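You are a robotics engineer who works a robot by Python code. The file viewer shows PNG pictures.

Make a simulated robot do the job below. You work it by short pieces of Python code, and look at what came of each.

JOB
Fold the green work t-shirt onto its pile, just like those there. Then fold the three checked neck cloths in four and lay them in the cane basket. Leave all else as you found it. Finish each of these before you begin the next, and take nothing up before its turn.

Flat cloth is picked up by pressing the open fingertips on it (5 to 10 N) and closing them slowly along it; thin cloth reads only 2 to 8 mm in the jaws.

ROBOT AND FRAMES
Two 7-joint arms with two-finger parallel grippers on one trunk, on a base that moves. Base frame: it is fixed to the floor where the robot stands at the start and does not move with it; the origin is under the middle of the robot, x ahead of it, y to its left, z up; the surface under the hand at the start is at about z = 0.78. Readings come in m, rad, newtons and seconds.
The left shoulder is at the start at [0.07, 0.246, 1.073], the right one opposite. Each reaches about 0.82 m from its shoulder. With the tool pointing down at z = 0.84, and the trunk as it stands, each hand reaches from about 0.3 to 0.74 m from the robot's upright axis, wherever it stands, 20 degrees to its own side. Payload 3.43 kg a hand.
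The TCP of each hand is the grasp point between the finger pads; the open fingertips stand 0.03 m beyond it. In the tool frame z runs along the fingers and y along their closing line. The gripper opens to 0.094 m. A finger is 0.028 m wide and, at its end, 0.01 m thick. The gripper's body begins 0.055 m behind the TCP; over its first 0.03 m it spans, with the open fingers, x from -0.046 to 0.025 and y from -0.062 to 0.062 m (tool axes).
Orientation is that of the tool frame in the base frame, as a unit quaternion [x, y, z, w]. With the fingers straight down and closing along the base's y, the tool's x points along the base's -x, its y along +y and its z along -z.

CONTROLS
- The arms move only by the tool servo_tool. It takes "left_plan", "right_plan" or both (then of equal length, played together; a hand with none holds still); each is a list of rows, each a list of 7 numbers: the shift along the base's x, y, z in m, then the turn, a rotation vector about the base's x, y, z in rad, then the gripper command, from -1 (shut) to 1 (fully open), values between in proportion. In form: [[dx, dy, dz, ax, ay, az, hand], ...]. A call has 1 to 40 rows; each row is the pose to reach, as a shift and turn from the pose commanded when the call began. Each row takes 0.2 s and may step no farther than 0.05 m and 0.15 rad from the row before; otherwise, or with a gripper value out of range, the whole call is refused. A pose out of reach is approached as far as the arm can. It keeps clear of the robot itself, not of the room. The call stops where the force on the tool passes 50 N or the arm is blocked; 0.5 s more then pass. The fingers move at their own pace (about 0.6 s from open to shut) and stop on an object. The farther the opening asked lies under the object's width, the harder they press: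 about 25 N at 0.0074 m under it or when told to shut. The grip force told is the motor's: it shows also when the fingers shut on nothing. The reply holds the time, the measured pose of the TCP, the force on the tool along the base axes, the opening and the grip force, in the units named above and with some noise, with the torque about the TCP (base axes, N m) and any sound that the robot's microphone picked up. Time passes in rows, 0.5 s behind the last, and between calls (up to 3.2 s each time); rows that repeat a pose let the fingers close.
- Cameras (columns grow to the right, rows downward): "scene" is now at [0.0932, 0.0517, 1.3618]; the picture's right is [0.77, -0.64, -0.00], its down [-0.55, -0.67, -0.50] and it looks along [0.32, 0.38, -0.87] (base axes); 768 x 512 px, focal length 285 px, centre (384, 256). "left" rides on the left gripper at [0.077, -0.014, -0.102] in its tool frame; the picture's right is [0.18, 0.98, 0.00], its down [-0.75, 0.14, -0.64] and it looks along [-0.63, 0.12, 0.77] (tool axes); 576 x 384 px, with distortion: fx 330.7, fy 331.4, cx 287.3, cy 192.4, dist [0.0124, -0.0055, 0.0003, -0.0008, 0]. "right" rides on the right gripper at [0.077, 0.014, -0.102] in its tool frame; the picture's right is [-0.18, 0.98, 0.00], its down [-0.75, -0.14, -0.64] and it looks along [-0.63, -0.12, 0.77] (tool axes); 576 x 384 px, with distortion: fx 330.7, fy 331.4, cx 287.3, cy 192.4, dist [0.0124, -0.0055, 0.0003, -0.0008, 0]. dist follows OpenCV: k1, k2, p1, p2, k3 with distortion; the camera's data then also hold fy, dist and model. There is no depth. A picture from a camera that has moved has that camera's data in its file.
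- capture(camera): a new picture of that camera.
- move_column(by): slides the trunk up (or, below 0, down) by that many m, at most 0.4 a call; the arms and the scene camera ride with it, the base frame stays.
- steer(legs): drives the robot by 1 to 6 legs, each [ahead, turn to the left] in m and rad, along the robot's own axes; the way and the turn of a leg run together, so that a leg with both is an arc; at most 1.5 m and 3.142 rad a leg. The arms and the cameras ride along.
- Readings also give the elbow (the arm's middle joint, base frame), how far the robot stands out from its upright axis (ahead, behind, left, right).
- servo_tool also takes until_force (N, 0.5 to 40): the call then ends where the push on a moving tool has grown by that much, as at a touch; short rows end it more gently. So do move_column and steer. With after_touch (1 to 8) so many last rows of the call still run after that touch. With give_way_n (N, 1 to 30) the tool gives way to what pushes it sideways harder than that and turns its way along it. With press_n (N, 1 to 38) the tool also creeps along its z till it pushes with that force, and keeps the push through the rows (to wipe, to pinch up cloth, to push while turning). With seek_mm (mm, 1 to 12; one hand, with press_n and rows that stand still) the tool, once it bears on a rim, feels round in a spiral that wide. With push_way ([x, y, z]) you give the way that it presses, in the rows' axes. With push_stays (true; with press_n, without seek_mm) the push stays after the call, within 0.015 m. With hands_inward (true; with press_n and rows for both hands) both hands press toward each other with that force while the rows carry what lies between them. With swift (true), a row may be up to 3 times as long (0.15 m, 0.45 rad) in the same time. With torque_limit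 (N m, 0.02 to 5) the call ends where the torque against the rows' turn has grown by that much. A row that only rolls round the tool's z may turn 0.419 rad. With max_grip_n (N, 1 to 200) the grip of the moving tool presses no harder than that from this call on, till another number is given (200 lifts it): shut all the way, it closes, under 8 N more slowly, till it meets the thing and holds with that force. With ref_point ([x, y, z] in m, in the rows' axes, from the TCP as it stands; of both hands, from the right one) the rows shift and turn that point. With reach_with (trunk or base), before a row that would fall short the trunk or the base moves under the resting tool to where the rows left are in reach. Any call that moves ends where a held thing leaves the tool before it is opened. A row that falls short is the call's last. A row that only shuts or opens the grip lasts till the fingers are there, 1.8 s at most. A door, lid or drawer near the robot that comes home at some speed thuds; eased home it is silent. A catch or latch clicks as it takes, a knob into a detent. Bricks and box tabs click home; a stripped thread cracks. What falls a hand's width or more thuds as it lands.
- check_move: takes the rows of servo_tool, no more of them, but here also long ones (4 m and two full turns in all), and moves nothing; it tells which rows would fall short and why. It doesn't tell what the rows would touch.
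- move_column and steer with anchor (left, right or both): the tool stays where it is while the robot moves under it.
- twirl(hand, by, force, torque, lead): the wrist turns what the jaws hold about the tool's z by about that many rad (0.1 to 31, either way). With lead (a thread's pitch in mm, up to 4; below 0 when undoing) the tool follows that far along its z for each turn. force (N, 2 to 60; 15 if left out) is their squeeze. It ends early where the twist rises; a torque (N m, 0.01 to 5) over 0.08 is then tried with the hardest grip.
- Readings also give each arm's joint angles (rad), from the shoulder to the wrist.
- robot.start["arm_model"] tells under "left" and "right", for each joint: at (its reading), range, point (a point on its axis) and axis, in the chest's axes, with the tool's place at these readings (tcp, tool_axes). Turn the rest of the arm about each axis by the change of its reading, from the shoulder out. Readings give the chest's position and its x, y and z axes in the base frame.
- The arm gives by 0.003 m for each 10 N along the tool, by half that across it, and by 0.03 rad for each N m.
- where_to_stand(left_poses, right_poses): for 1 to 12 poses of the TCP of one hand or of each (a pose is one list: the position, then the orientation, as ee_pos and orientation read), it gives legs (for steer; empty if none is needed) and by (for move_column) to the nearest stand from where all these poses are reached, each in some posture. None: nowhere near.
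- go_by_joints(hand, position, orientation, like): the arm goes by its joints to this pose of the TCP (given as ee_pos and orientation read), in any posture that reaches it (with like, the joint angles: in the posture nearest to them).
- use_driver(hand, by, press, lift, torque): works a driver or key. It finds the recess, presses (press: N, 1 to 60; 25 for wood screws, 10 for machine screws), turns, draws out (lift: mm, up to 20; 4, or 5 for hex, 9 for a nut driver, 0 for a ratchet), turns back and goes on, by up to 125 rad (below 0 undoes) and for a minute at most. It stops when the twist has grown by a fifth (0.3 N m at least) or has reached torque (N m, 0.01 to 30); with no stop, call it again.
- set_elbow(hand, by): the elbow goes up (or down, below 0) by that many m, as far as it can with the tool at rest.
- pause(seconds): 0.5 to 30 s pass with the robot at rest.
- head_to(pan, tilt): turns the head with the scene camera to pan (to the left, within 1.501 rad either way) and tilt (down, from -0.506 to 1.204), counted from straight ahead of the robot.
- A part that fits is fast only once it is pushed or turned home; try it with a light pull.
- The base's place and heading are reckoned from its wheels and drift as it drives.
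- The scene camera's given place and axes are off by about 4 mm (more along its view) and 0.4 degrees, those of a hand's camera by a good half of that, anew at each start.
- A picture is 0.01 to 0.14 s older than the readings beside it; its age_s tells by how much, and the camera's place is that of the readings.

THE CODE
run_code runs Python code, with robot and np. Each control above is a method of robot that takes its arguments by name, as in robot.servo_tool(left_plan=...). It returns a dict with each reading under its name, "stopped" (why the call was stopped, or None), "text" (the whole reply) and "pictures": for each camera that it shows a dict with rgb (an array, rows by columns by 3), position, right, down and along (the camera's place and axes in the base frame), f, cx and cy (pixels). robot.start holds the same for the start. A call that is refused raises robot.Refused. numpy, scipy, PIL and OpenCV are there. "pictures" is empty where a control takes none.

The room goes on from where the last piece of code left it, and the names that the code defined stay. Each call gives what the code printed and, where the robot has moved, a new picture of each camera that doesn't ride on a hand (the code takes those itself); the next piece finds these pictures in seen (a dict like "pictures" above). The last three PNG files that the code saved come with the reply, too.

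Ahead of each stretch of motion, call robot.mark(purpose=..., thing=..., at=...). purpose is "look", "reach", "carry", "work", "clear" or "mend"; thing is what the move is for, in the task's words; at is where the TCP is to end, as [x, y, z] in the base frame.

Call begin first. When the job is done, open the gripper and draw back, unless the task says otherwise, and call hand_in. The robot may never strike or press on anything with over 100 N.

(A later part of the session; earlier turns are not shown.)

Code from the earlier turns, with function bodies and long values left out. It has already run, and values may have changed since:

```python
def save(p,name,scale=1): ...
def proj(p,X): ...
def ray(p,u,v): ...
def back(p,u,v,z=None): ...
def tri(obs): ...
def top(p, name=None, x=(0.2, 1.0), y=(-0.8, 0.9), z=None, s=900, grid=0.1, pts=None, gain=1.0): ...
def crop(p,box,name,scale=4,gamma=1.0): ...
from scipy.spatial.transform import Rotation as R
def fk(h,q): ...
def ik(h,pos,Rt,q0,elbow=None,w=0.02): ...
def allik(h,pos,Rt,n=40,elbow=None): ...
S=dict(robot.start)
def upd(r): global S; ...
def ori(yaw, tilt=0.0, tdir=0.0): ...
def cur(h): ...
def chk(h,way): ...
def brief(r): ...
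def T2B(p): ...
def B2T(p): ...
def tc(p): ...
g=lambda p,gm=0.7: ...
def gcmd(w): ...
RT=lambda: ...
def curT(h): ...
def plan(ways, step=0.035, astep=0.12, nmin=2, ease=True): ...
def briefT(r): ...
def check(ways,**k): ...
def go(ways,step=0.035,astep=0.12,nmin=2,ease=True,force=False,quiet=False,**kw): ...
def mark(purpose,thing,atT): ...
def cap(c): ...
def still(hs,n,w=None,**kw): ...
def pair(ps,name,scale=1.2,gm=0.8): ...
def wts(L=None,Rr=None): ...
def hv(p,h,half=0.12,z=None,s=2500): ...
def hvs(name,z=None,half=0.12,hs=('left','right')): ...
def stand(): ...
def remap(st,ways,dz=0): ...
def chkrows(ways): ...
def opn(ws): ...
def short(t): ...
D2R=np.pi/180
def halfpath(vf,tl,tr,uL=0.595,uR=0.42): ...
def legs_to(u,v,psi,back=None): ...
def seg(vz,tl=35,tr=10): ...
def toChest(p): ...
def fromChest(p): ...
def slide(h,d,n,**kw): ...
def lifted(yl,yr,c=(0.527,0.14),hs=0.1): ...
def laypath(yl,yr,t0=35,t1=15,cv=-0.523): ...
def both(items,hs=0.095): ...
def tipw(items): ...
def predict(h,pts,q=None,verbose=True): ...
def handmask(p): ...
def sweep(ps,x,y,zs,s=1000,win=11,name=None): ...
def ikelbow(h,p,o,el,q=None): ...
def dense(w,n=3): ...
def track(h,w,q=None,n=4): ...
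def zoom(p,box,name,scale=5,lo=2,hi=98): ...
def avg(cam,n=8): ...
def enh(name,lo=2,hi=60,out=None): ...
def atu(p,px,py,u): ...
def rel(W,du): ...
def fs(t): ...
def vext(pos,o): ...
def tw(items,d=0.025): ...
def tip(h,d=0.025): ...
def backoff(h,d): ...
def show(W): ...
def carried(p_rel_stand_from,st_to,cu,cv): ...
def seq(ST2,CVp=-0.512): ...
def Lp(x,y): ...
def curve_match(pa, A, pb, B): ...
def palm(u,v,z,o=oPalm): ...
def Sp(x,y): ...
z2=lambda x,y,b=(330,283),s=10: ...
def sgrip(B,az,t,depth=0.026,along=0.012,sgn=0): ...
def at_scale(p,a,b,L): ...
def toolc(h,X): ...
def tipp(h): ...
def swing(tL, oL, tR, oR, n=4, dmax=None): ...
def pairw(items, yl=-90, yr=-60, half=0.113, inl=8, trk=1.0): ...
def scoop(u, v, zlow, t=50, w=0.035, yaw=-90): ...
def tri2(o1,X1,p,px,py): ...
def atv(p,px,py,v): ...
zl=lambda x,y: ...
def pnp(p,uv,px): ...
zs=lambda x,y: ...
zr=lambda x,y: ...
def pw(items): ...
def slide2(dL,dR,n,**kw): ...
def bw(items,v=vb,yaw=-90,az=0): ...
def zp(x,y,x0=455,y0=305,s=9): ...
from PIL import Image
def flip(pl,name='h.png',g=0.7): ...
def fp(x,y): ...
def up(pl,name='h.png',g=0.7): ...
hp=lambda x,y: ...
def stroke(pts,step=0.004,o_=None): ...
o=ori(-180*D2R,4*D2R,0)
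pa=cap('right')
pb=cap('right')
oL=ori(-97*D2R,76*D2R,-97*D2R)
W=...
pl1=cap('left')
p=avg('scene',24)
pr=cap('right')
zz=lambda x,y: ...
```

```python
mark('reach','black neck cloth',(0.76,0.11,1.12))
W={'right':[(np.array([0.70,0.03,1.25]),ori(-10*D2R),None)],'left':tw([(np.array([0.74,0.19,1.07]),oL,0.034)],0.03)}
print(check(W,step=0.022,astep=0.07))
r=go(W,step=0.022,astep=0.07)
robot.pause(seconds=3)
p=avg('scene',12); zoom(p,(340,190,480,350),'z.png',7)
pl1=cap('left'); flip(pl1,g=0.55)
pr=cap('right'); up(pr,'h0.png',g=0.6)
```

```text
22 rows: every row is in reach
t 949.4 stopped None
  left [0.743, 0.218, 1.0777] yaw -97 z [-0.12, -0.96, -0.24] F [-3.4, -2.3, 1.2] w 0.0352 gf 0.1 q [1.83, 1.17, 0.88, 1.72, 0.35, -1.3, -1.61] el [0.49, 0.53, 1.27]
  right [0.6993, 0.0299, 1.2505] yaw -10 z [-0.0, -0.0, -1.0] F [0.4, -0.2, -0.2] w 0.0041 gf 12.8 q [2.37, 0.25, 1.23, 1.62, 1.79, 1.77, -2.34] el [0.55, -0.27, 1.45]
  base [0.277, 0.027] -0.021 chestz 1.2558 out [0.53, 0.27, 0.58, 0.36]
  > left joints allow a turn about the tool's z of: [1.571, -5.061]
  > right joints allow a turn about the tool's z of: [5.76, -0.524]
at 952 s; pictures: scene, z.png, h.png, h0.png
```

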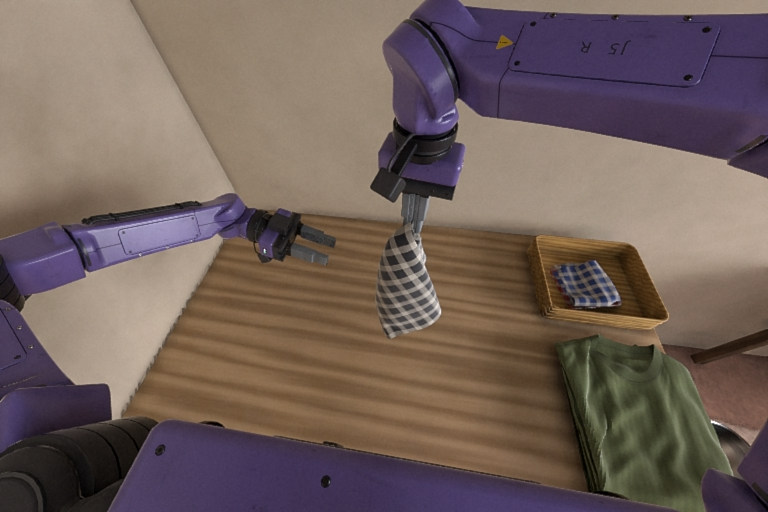

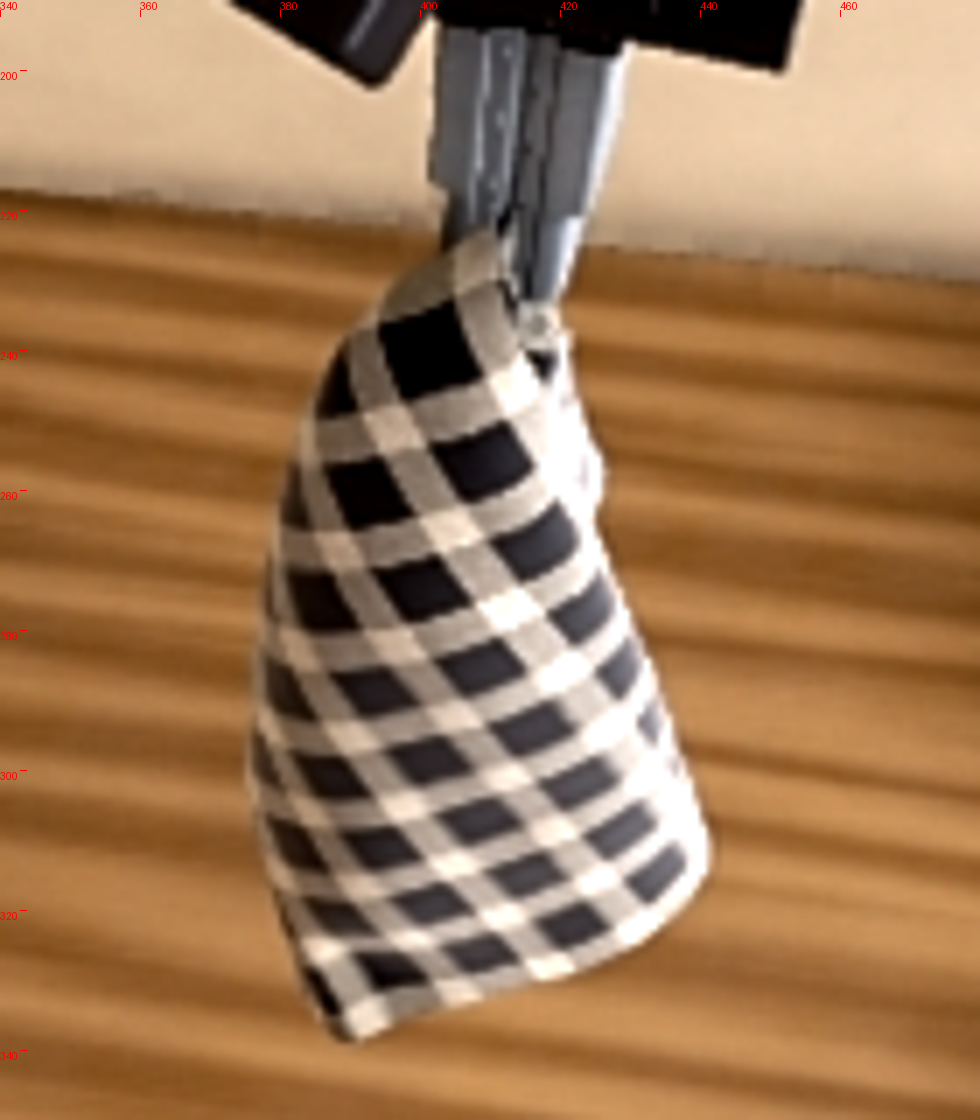

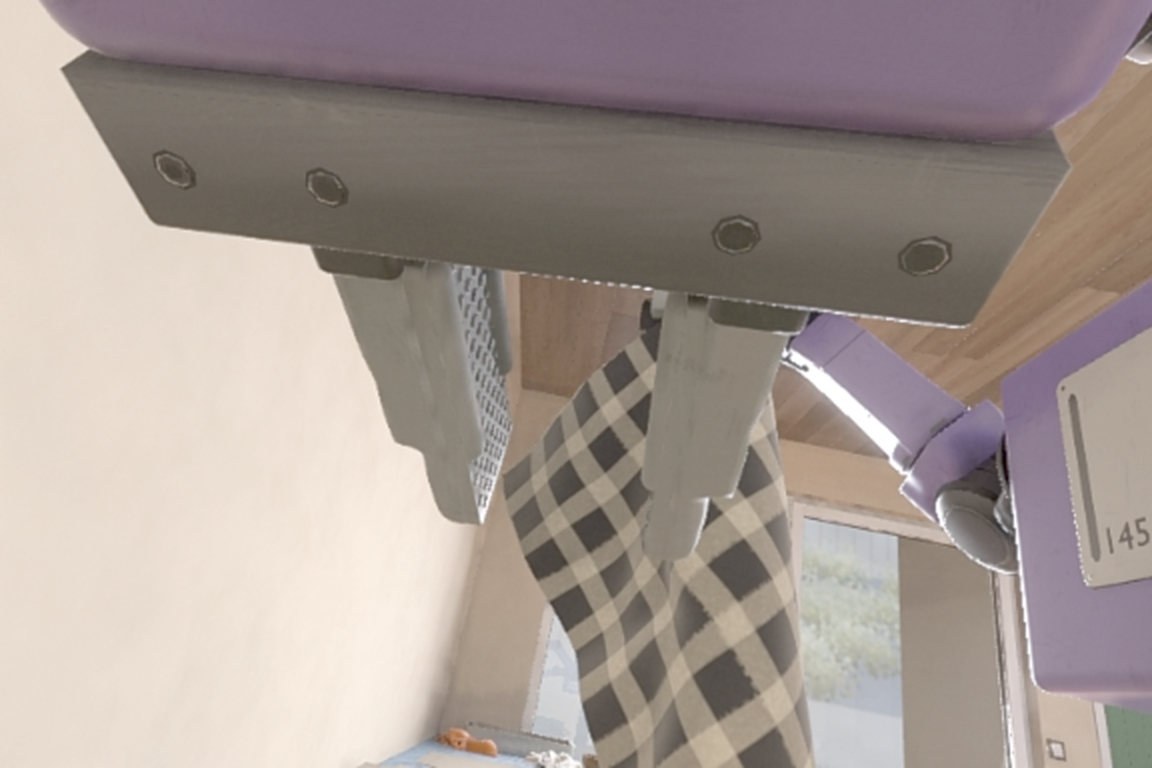

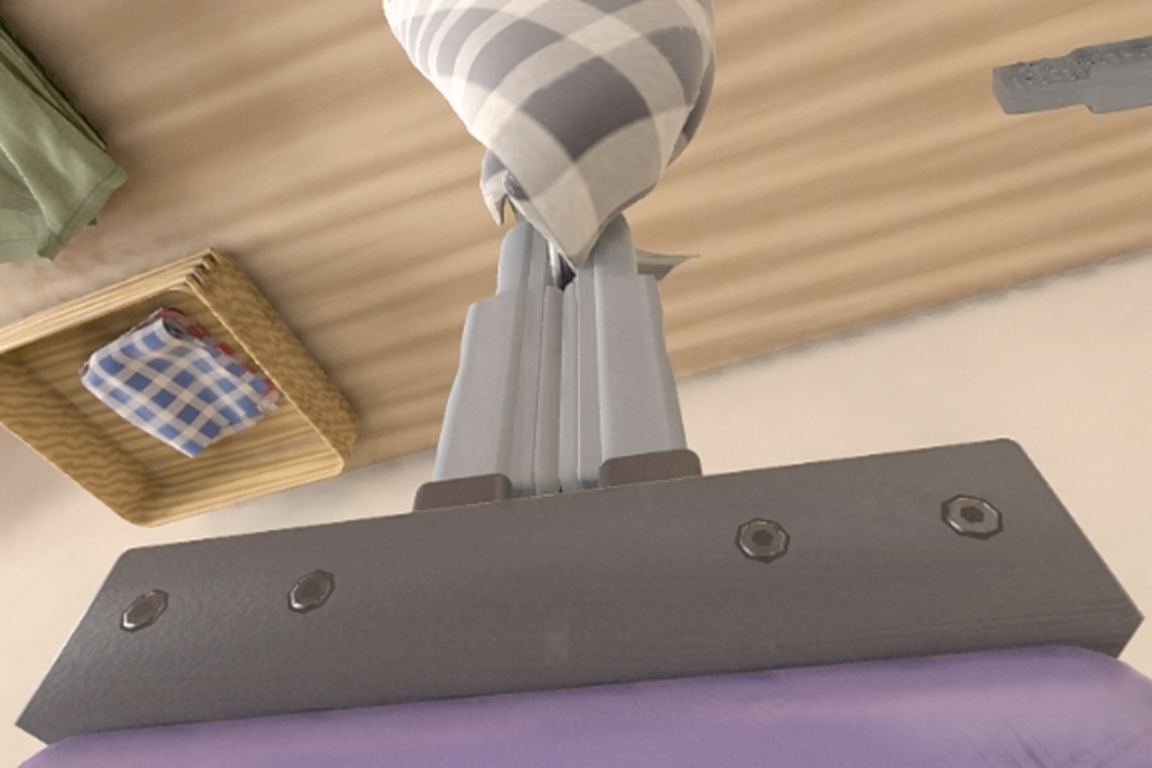

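```python
mark('reach','black neck cloth',(0.72,0.08,0.97))
oL=ori(-95*D2R,85*D2R,-95*D2R)
W={'right':[(np.array([0.71,0.03,1.325]),ori(-40*D2R),None)],'left':tw([(np.array([0.73,0.19,0.985]),oL,0.034)],0.03)}
print(check(W,step=0.016,astep=0.06))
r=go(W,step=0.016,astep=0.06)
p=avg('scene',12); zoom(p,(340,150,480,330),'z.png',6)
pl1=cap('left'); flip(pl1,g=0.55)
```

```text
11 rows: every row is in reach
t 955.0 stopped None
  left [0.733, 0.22, 0.9874] yaw -95 z [-0.09, -0.99, -0.09] F [-3.8, -1.9, 1.5] w 0.0352 gf 0.1 q [1.49, 1.05, 0.92, 1.54, 0.6, -1.4, -1.92] el [0.52, 0.51, 1.22]
  right [0.71, 0.0301, 1.3251] yaw -40 z [-0.0, -0.0, -1.0] F [-0.2, 0.4, -0.8] w 0.0041 gf 13.2 q [2.48, 0.18, 1.2, 1.4, 1.82, 1.97, -2.05] el [0.53, -0.25, 1.47]
  base [0.277, 0.027] -0.021 chestz 1.2558 out [0.52, 0.27, 0.56, 0.34]
  > left joints allow a turn about the tool's z of: [1.222, -5.061]
  > right joints allow a turn about the tool's z of: [5.411, -0.873]
at 956 s; pictures: scene, z.png, h.png
```

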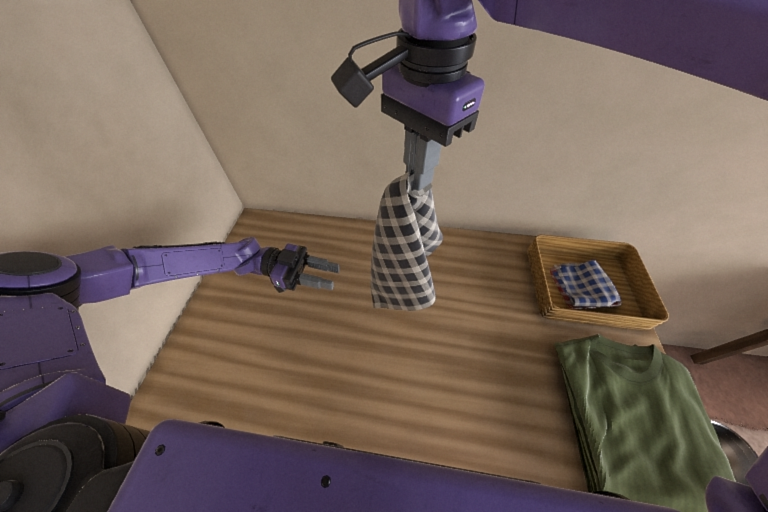

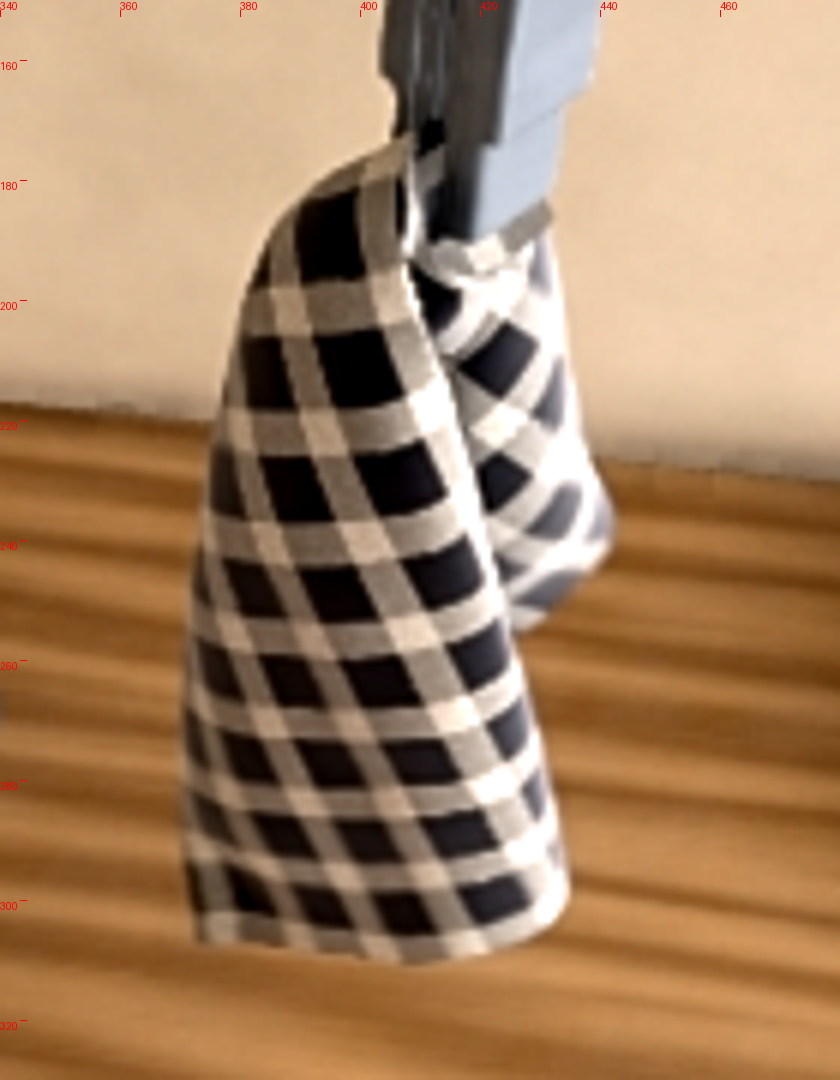

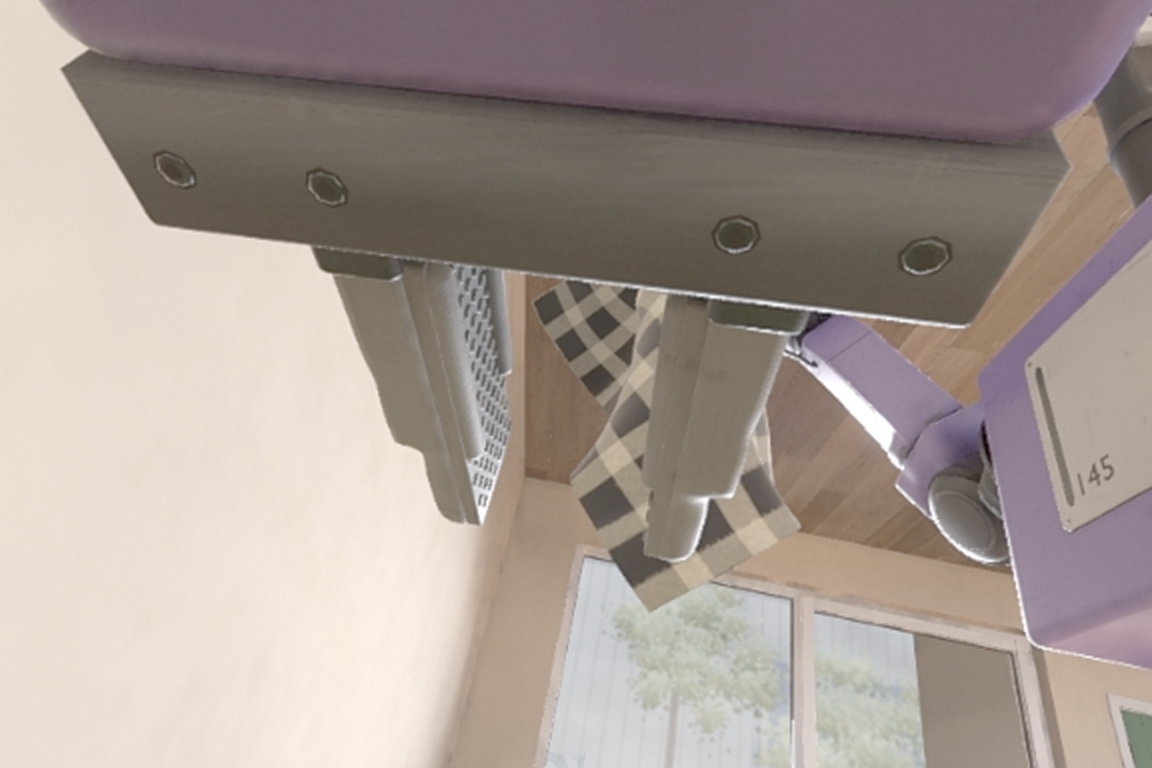

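```python
p=avg('scene',12); pl1=avg('left',3); zoom(p,(400,190,460,270),'z.png',12)
crop(pl1,(150,60,330,260),'c.png',5,0.55)
print(tri([(p,442.5,238.5),(pl1,*fp(535,300))]))
for v in (-0.04,-0.02,0,0.02,0.04,0.06): 
    X=atv(pl1,*fp(535,300),v); print(X.round(3),np.round(proj(p,X),1), np.round(atv(pl1,*fp(610,415),v),3),np.linalg.norm(X-tipp('right')).round(3))
for v in (0.06,0.08,0.10): print('P2',[np.round(atv(pl1,*fp(*q),v),3) for q in [(652,610),(572,480),(800,528)]],np.round(proj(p,atv(pl1,*fp(652,610),v)),1))
```

```text
(array([ 0.757, -0.006,  1.17 ]), [0.03650687153879972, 0.03650687153879971])
[ 0.791 -0.04   1.234] [460. 181.] [ 0.721 -0.04   1.15 ] 0.123
[ 0.787 -0.02   1.217] [446.1 189.1] [ 0.722 -0.02   1.137] 0.121
[ 0.784 -0.     1.2  ] [432.9 196.9] [0.722 0.    1.125] 0.124
[0.781 0.02  1.183] [420.4 204.2] [0.722 0.02  1.112] 0.133
[0.777 0.04  1.166] [408.5 211.2] [0.723 0.04  1.1  ] 0.146
[0.774 0.06  1.149] [397.2 217.8] [0.723 0.06  1.088] 0.162
P2 [array([0.692, 0.06 , 1.001]), array([0.735, 0.06 , 1.05 ]), array([0.632, 0.06 , 1.05 ])] [390.7 292.9]
P2 [array([0.695, 0.08 , 0.995]), array([0.734, 0.08 , 1.041]), array([0.639, 0.08 , 1.04 ])] [381.7 292.1]
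P2 [array([0.698, 0.1  , 0.989]), array([0.734, 0.1  , 1.031]), array([0.646, 0.1  , 1.03 ])] [372.9 291.3]
at 956 s; pictures: z.png, c.png
```

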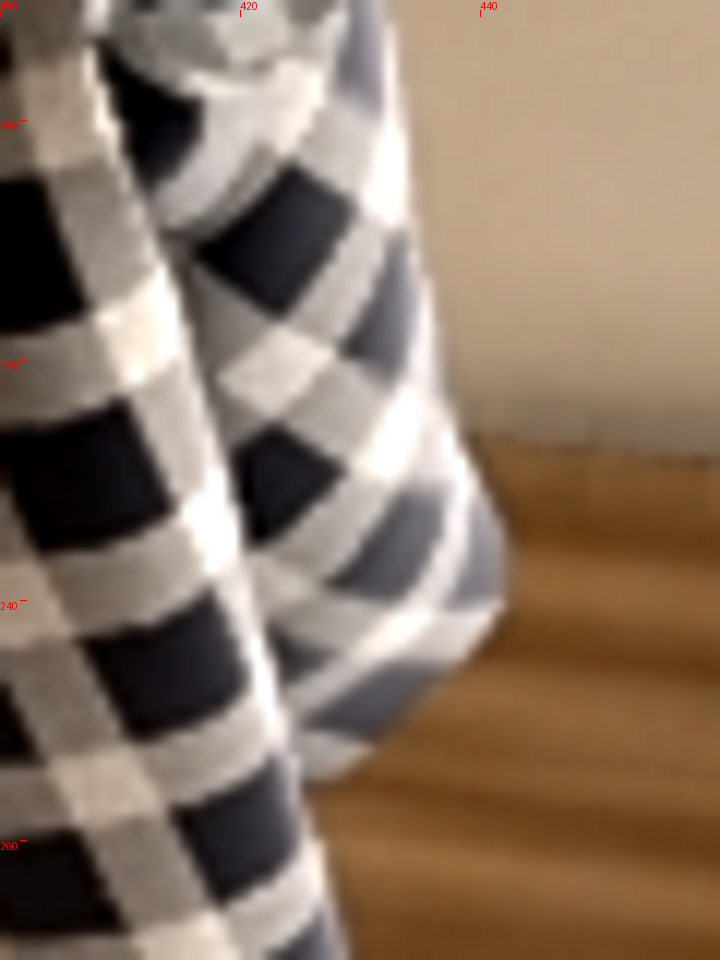

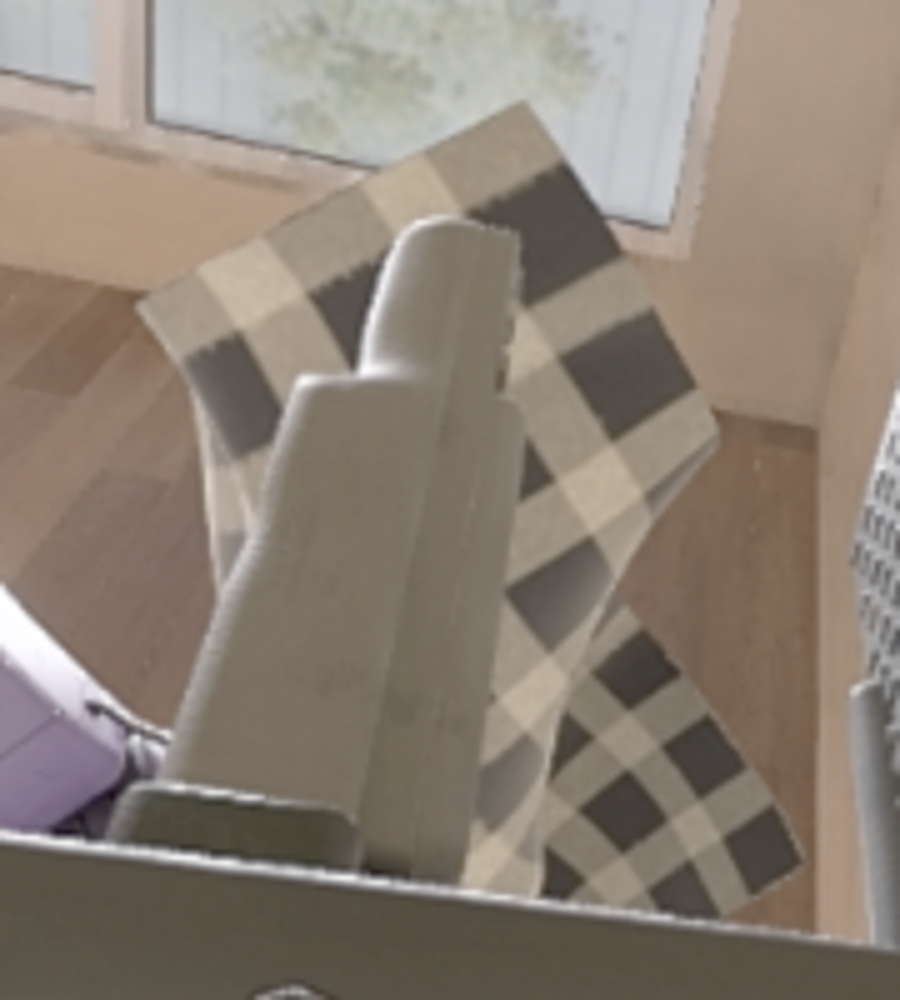

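```python
uv=[(0,0),(0.018,0),(0.029,0),(0.047,0),(0.058,0),(0,0.011),(0,0.029),(0,0.040),(0,0.058),(0.018,0.029),(0.018,0.04),(0.018,0.058),(0.047,0.011)]
px=[(525,100),(428,152),(363,185),(262,238),(198,270),(562,163),(620,258),(652,310),(697,385),(523,305),(558,355),(610,440),(305,293)]
px=[zp(x,y,150,60,5) for x,y in px]
print(pnp(pl1,uv,px))
pr=cap('right'); print(tri([(pr,*hp(697,259)),(pl1,*fp(535,300))]))
```

```text
3.88 [0.7   0.085 0.993] e1 [-0.79  0.07  0.6 ] e2 [ 0.58 -0.21  0.79]
15.22 [0.696 0.056 1.003] e1 [-0.74  0.49  0.45] e2 [0.67 0.55 0.49]
None
(array([0.783, 0.018, 1.186]), [0.0020644157869596333, 0.002064415786959339])
at 956 s; pictures: none, as the robot has not moved
```

```python
uv=[(0,0),(0.018,0),(0.029,0),(0.047,0),(0.058,0),(0,0.018),(0,0.029),(0.018,0.018),(0.029,0.018),(0.047,0.018)]
px=[(803,865),(775,805),(748,765),(708,712),(682,680),(753,897),(718,916),(722,838),(697,797),(660,742)]
pnp(pl1,uv,[zp(x,y,150,60,5) for x,y in px])
crop(pr,(295,105,365,160),'c.png',12,0.6)
th=48
Dc=np.array([0.70,0.03,1.22])+R.from_rotvec([0,0,th*D2R]).apply(np.array([0.783,0.018,1.186])-curT('right')[0]); print(Dc)
pg,og,d,e=sgrip(Dc,-125,55,depth=0.021,along=0.012)
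W={'right':[(np.array([0.70,0.03,1.22]),ori((-40+th)*D2R),None)],'left':[(pg-0.07*d,og,0.03)]}
print(check(W,step=0.016,astep=0.06))
print(track('left',[curT('left'),(pg-0.07*d,og),(pg,og)])); print(track('right',[curT('right')]+[(a,b) for a,b,c in W['right']]))
```

```text
3.8 [ 0.787 -0.001  1.198] e1 [-0.68 -0.54 -0.5 ] e2 [-0.69  0.7   0.18]
4.09 [0.787 0.002 1.196] e1 [-0.68 -0.49 -0.54] e2 [-0.61 -0.03  0.79]
[0.758 0.076 1.081]
16 rows: every row is in reach
[0.79 0.12 1.14] [ 1.97  0.58  0.9   1.33  0.37 -1.7  -1.33] 0.0 el [0.6  0.41 1.34]
[0.76 0.08 1.1 ] [ 1.94  0.55  0.9   1.47  0.27 -1.45 -1.43] 0.0 el [0.6  0.4  1.33]
[ 1.937  0.548  0.899  1.475  0.273 -1.448 -1.428]
[0.7  0.03 1.22] [ 2.3   0.26  1.23  1.67  1.74  1.71 -2.6 ] 0.0 el [ 0.56 -0.27  1.44]
[ 2.304  0.264  1.233  1.668  1.745  1.714 -2.598]
at 956 s; pictures: scene, c.png
```

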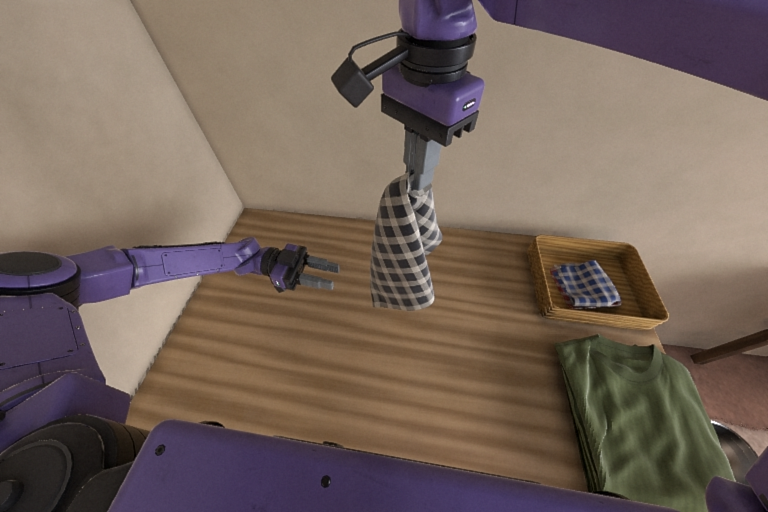

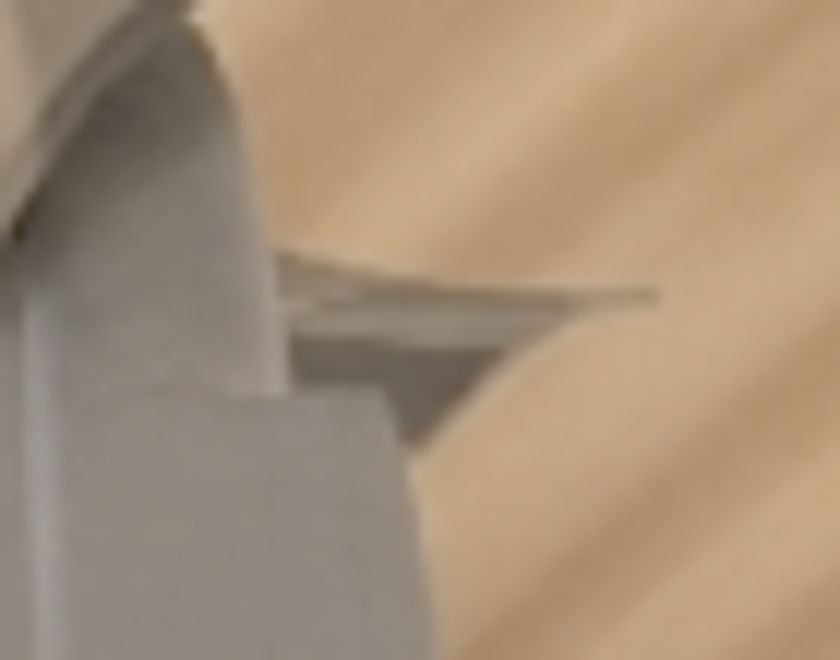

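```python
th=45
Dc=np.array([0.70,0.03,1.22])+R.from_rotvec([0,0,th*D2R]).apply(np.array([0.784,0.014,1.188])-curT('right')[0]); print(Dc)
pg,og,d,e=sgrip(Dc,-108,56,depth=0.021,along=0.012)
mark('reach','black neck cloth',tuple(pg))
W={'right':[(np.array([0.70,0.03,1.22]),ori((-40+th)*D2R),None)],'left':[(pg-0.065*d,og,0.032)]}
print(check(W,step=0.016,astep=0.06))
r=go(W,step=0.016,astep=0.06)
robot.pause(seconds=2)
p=avg('scene',12); zoom(p,(330,190,470,330),'z.png',7)
pl1=cap('left'); flip(pl1,g=0.55)
pr=cap('right'); up(pr,'h0.png',g=0.6)
```

```text
[0.764 0.071 1.083]
16 rows: every row is in reach
t 959.8 stopped None
  left [0.781, 0.1233, 1.1341] yaw -108 z [-0.26, -0.79, -0.56] F [-2.5, -0.7, 0.8] w 0.0322 gf 0.1 q [2.07, 0.75, 0.85, 1.6, 0.22, -1.28, -1.34] el [0.56, 0.45, 1.34]
  right [0.6999, 0.0301, 1.2198] yaw 5 z [-0.01, 0.0, -1.0] F [0.4, 0.3, 0.5] w 0.0041 gf 13.3 q [2.31, 0.26, 1.22, 1.67, 1.76, 1.7, -2.54] el [0.56, -0.27, 1.44]
  base [0.277, 0.027] -0.021 chestz 1.2556 out [0.6, 0.27, 0.51, 0.36]
  > left joints allow a turn about the tool's z of: [2.618, -4.887]
  > right joints allow a turn about the tool's z of: [6.109, -0.349]
at 962 s; pictures: scene, z.png, h.png, h0.png
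```

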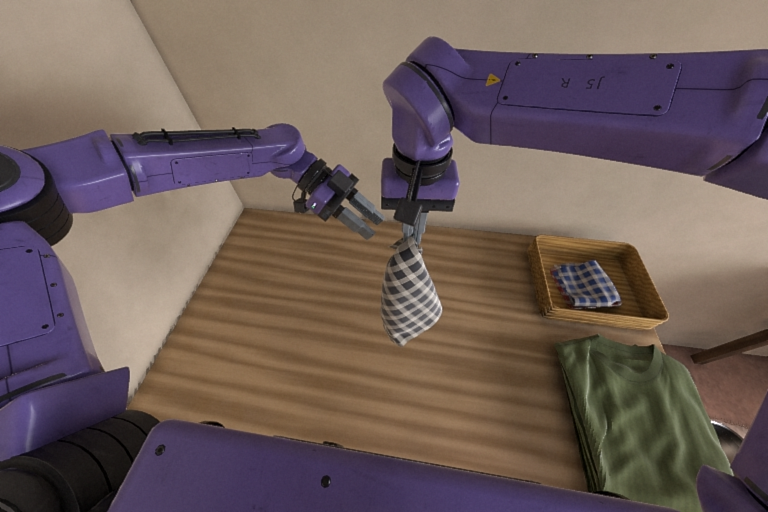

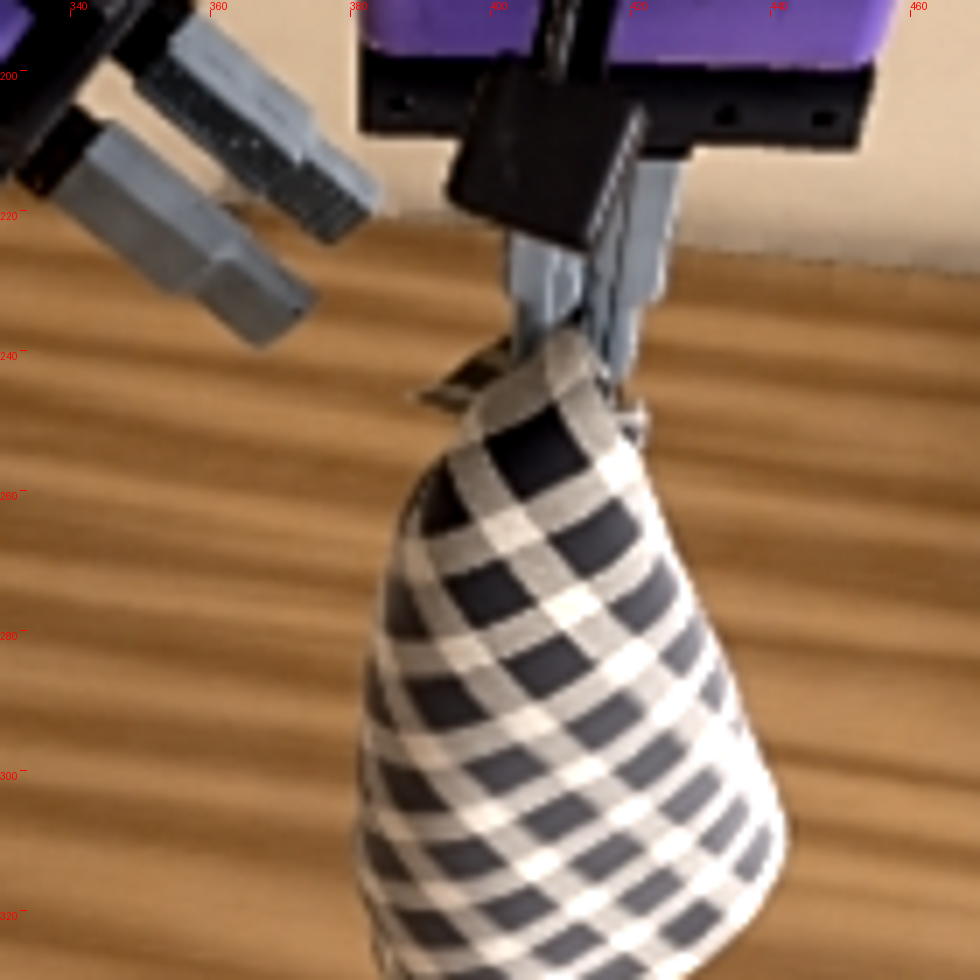

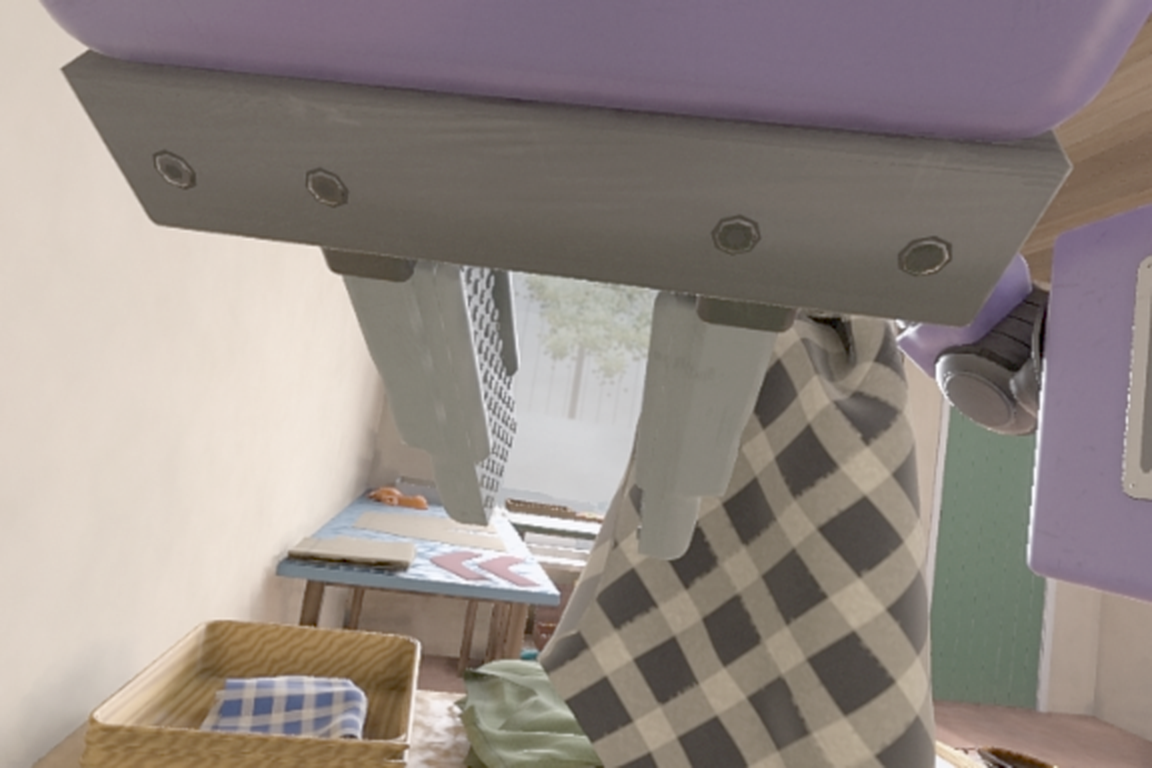

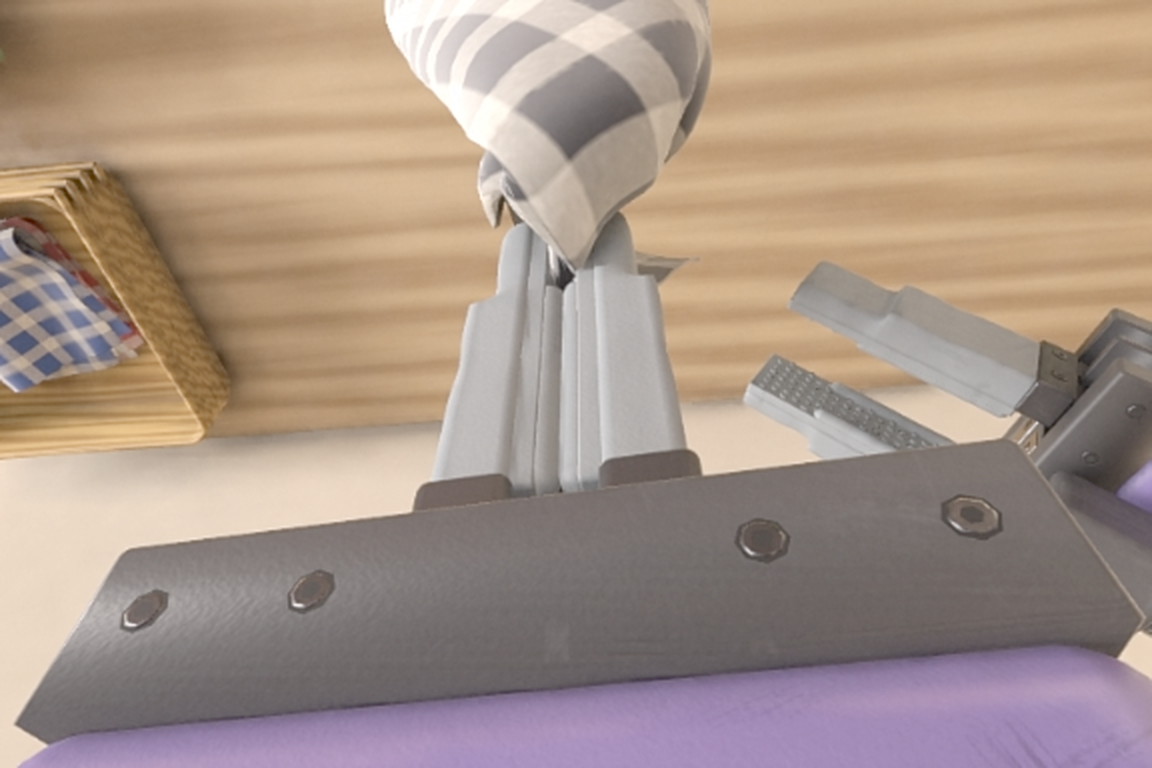

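```python
B,e_=tri([(pr,*hp(698,259)),(pl1,*fp(539,657))]); print(B,e_)
print(tri([(p,*zp(408,397,330,190,7)),(pl1,*fp(539,657))]))
pl1=avg('left',3)
a=(255*(np.asarray(pl1['rgb'],float)/255)**0.55).astype(np.uint8)[::-1,::-1]
Image.fromarray(np.ascontiguousarray(a[244:384,250:390])).resize((980,980),Image.BICUBIC).save('c.png')
```

```text
[0.769 0.076 1.071] [0.0018326617119321755, 0.0018326617119321432]
(array([0.768, 0.075, 1.07 ]), [0.002891804199524734, 0.002891804199524912])
at 962 s; pictures: c.png
```

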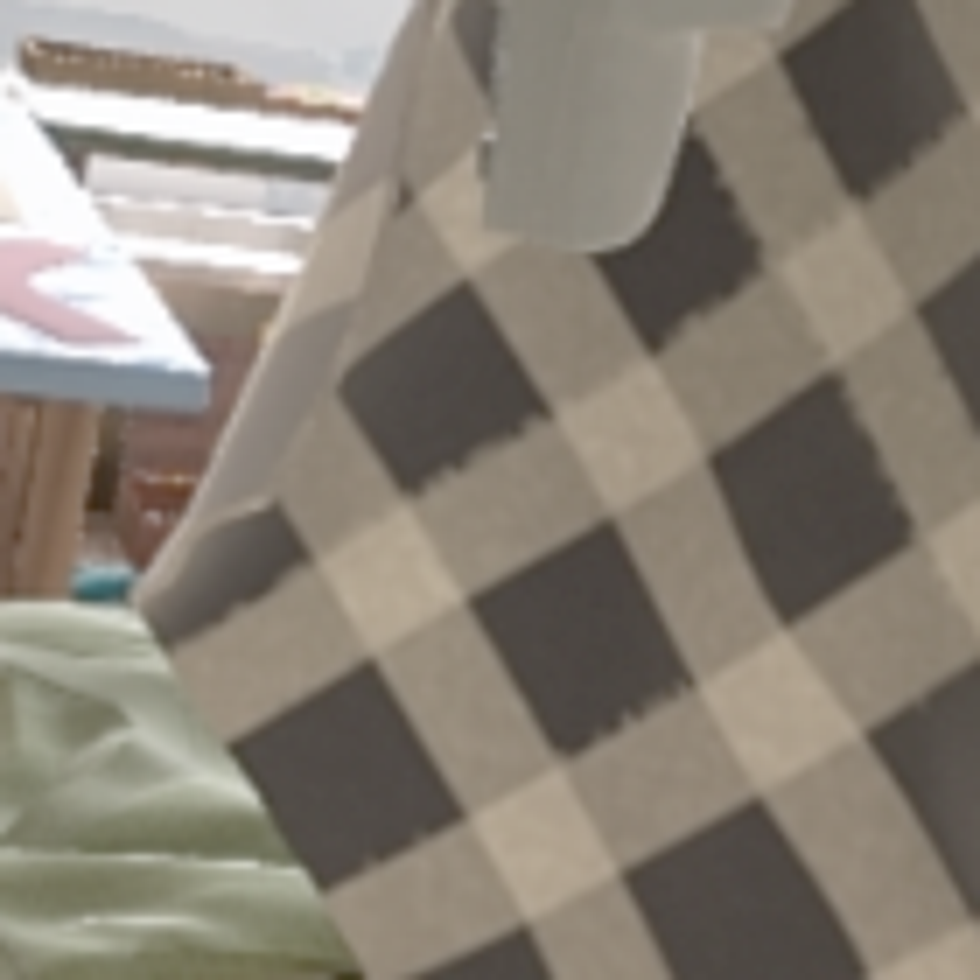

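```python
pr=avg('right',3); p=avg('scene',12)
cp=lambda x,y:fp((250+x/7)*2,(244+y/7)*2)
for q in [(140,600),(200,535),(275,497)]:
    X,e_=tri([(pr,*hp(698,259)),(pl1,*cp(*q))]); X2,e2=tri([(p,*zp(408,397,330,190,7)),(pl1,*cp(*q))]); print(q,X.round(4),np.round(e_,4),X2.round(4),np.round(e2,4))
uv=[(0.029,0),(0.047,0),(0.029,0.018),(0.047,0.018),(0.029,0.029),(0.047,0.029),(0.029,0.047),(0.047,0.047),(0.018,0.029),(0.018,0.047),(0.058,0.029),(0.058,0.047)]
px=[(230,745),(325,890),(372,658),(468,815),(470,600),(565,758),(612,520),(697,682),(412,495),(555,415),(622,872),(760,797)]
pnp(pl1,uv,[cp(*q) for q in px])
a=(255*(np.asarray(pl1['rgb'],float)/255)**0.6).astype(np.uint8)[::-1,::-1]
Image.fromarray(np.ascontiguousarray(a[220:350,255:335])).resize((640,1040),Image.LANCZOS).save('c.png')
crop(pr,(305,115,360,150),'c2.png',16,0.6); crop(p,(382,232,412,256),'c3.png',30,0.6)
```

```text
(140, 600) [0.769 0.076 1.071] [0.002 0.002] [0.768 0.075 1.07 ] [0.003 0.003]
(200, 535) [0.765 0.076 1.076] [0.001 0.001] [0.764 0.075 1.075] [0.003 0.003]
(275, 497) [0.761 0.075 1.08 ] [0.001 0.001] [0.76  0.075 1.079] [0.001 0.001]
9.15 [ 0.759 -0.008  1.057] e1 [-0.57  0.3  -0.76] e2 [-0.68  0.35  0.65]
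15.6 [ 0.76  -0.002  1.06 ] e1 [-0.49  0.5  -0.71] e2 [-0.86 -0.18  0.47]
at 962 s; pictures: c.png, c2.png, c3.png
```

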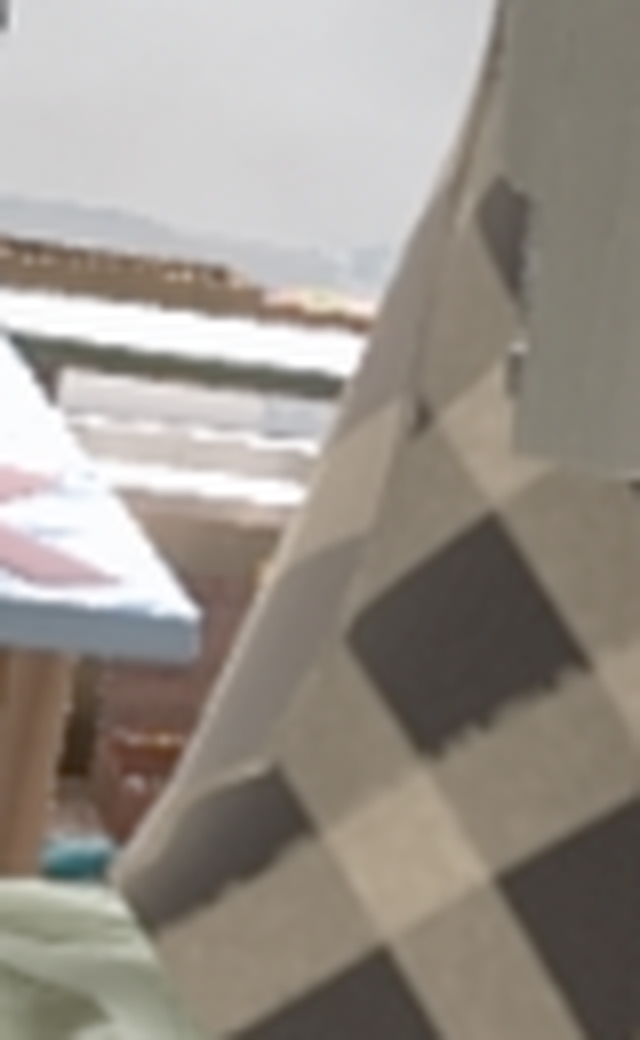

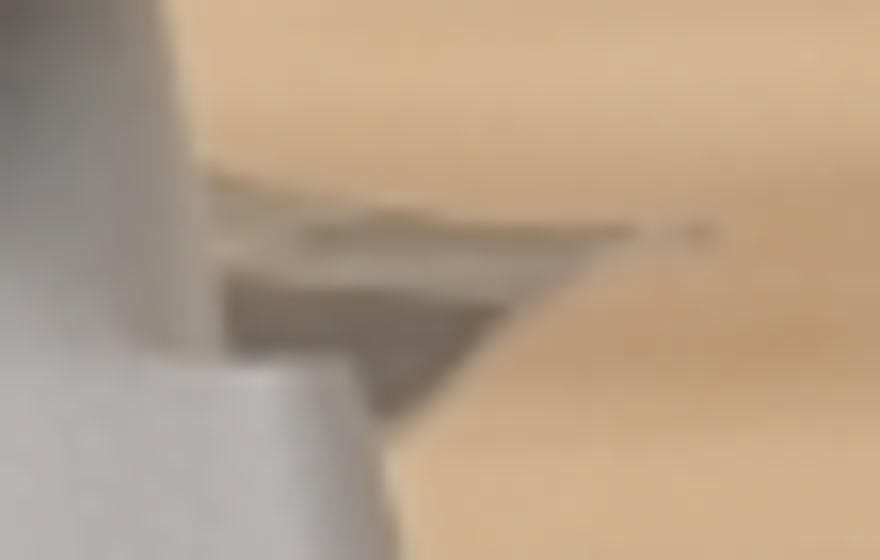

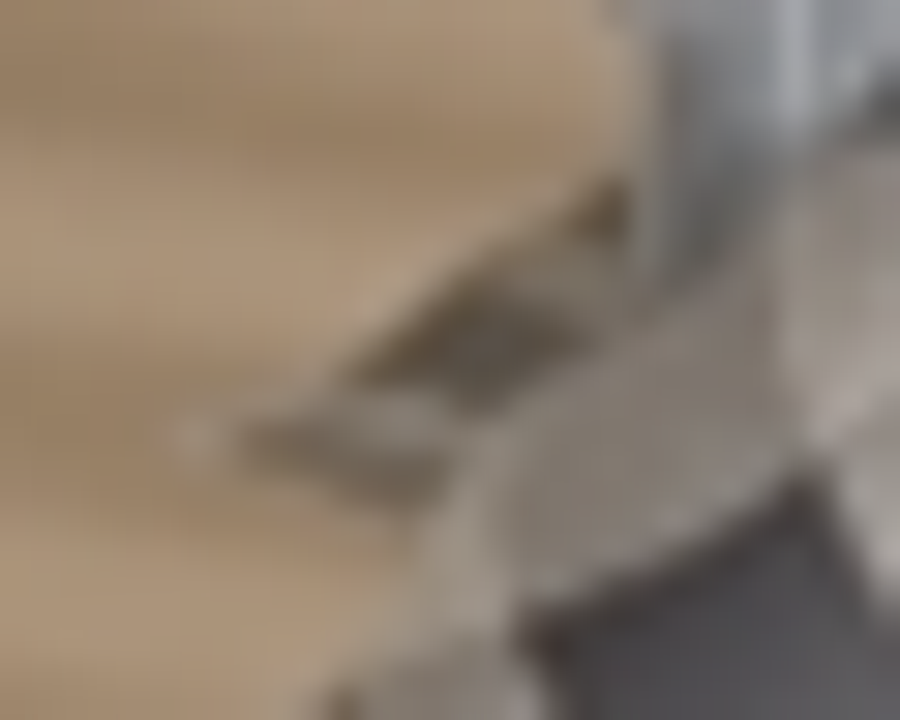

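```python
import inspect
pl=cap('left'); pr=cap('right'); ps=cap('scene')
flip(pl,'l.png',0.6)
up(pr,'r.png',0.6)
Image.fromarray(ps['rgb']).save('s.png')
print(curT('left'),curT('right'))
```

```text
(array([0.781, 0.123, 1.134]), Rotation.from_matrix(array([[ 0.174,  0.951, -0.255],
                            [ 0.532, -0.309, -0.788],
                            [-0.829,  0.001, -0.56 ]]))) (array([0.7 , 0.03, 1.22]), Rotation.from_matrix(array([[-0.997, -0.082, -0.006],
                            [-0.082,  0.997,  0.002],
                            [ 0.006,  0.003, -1.   ]])))
at 962 s; pictures: l.png, r.png, s.png
```

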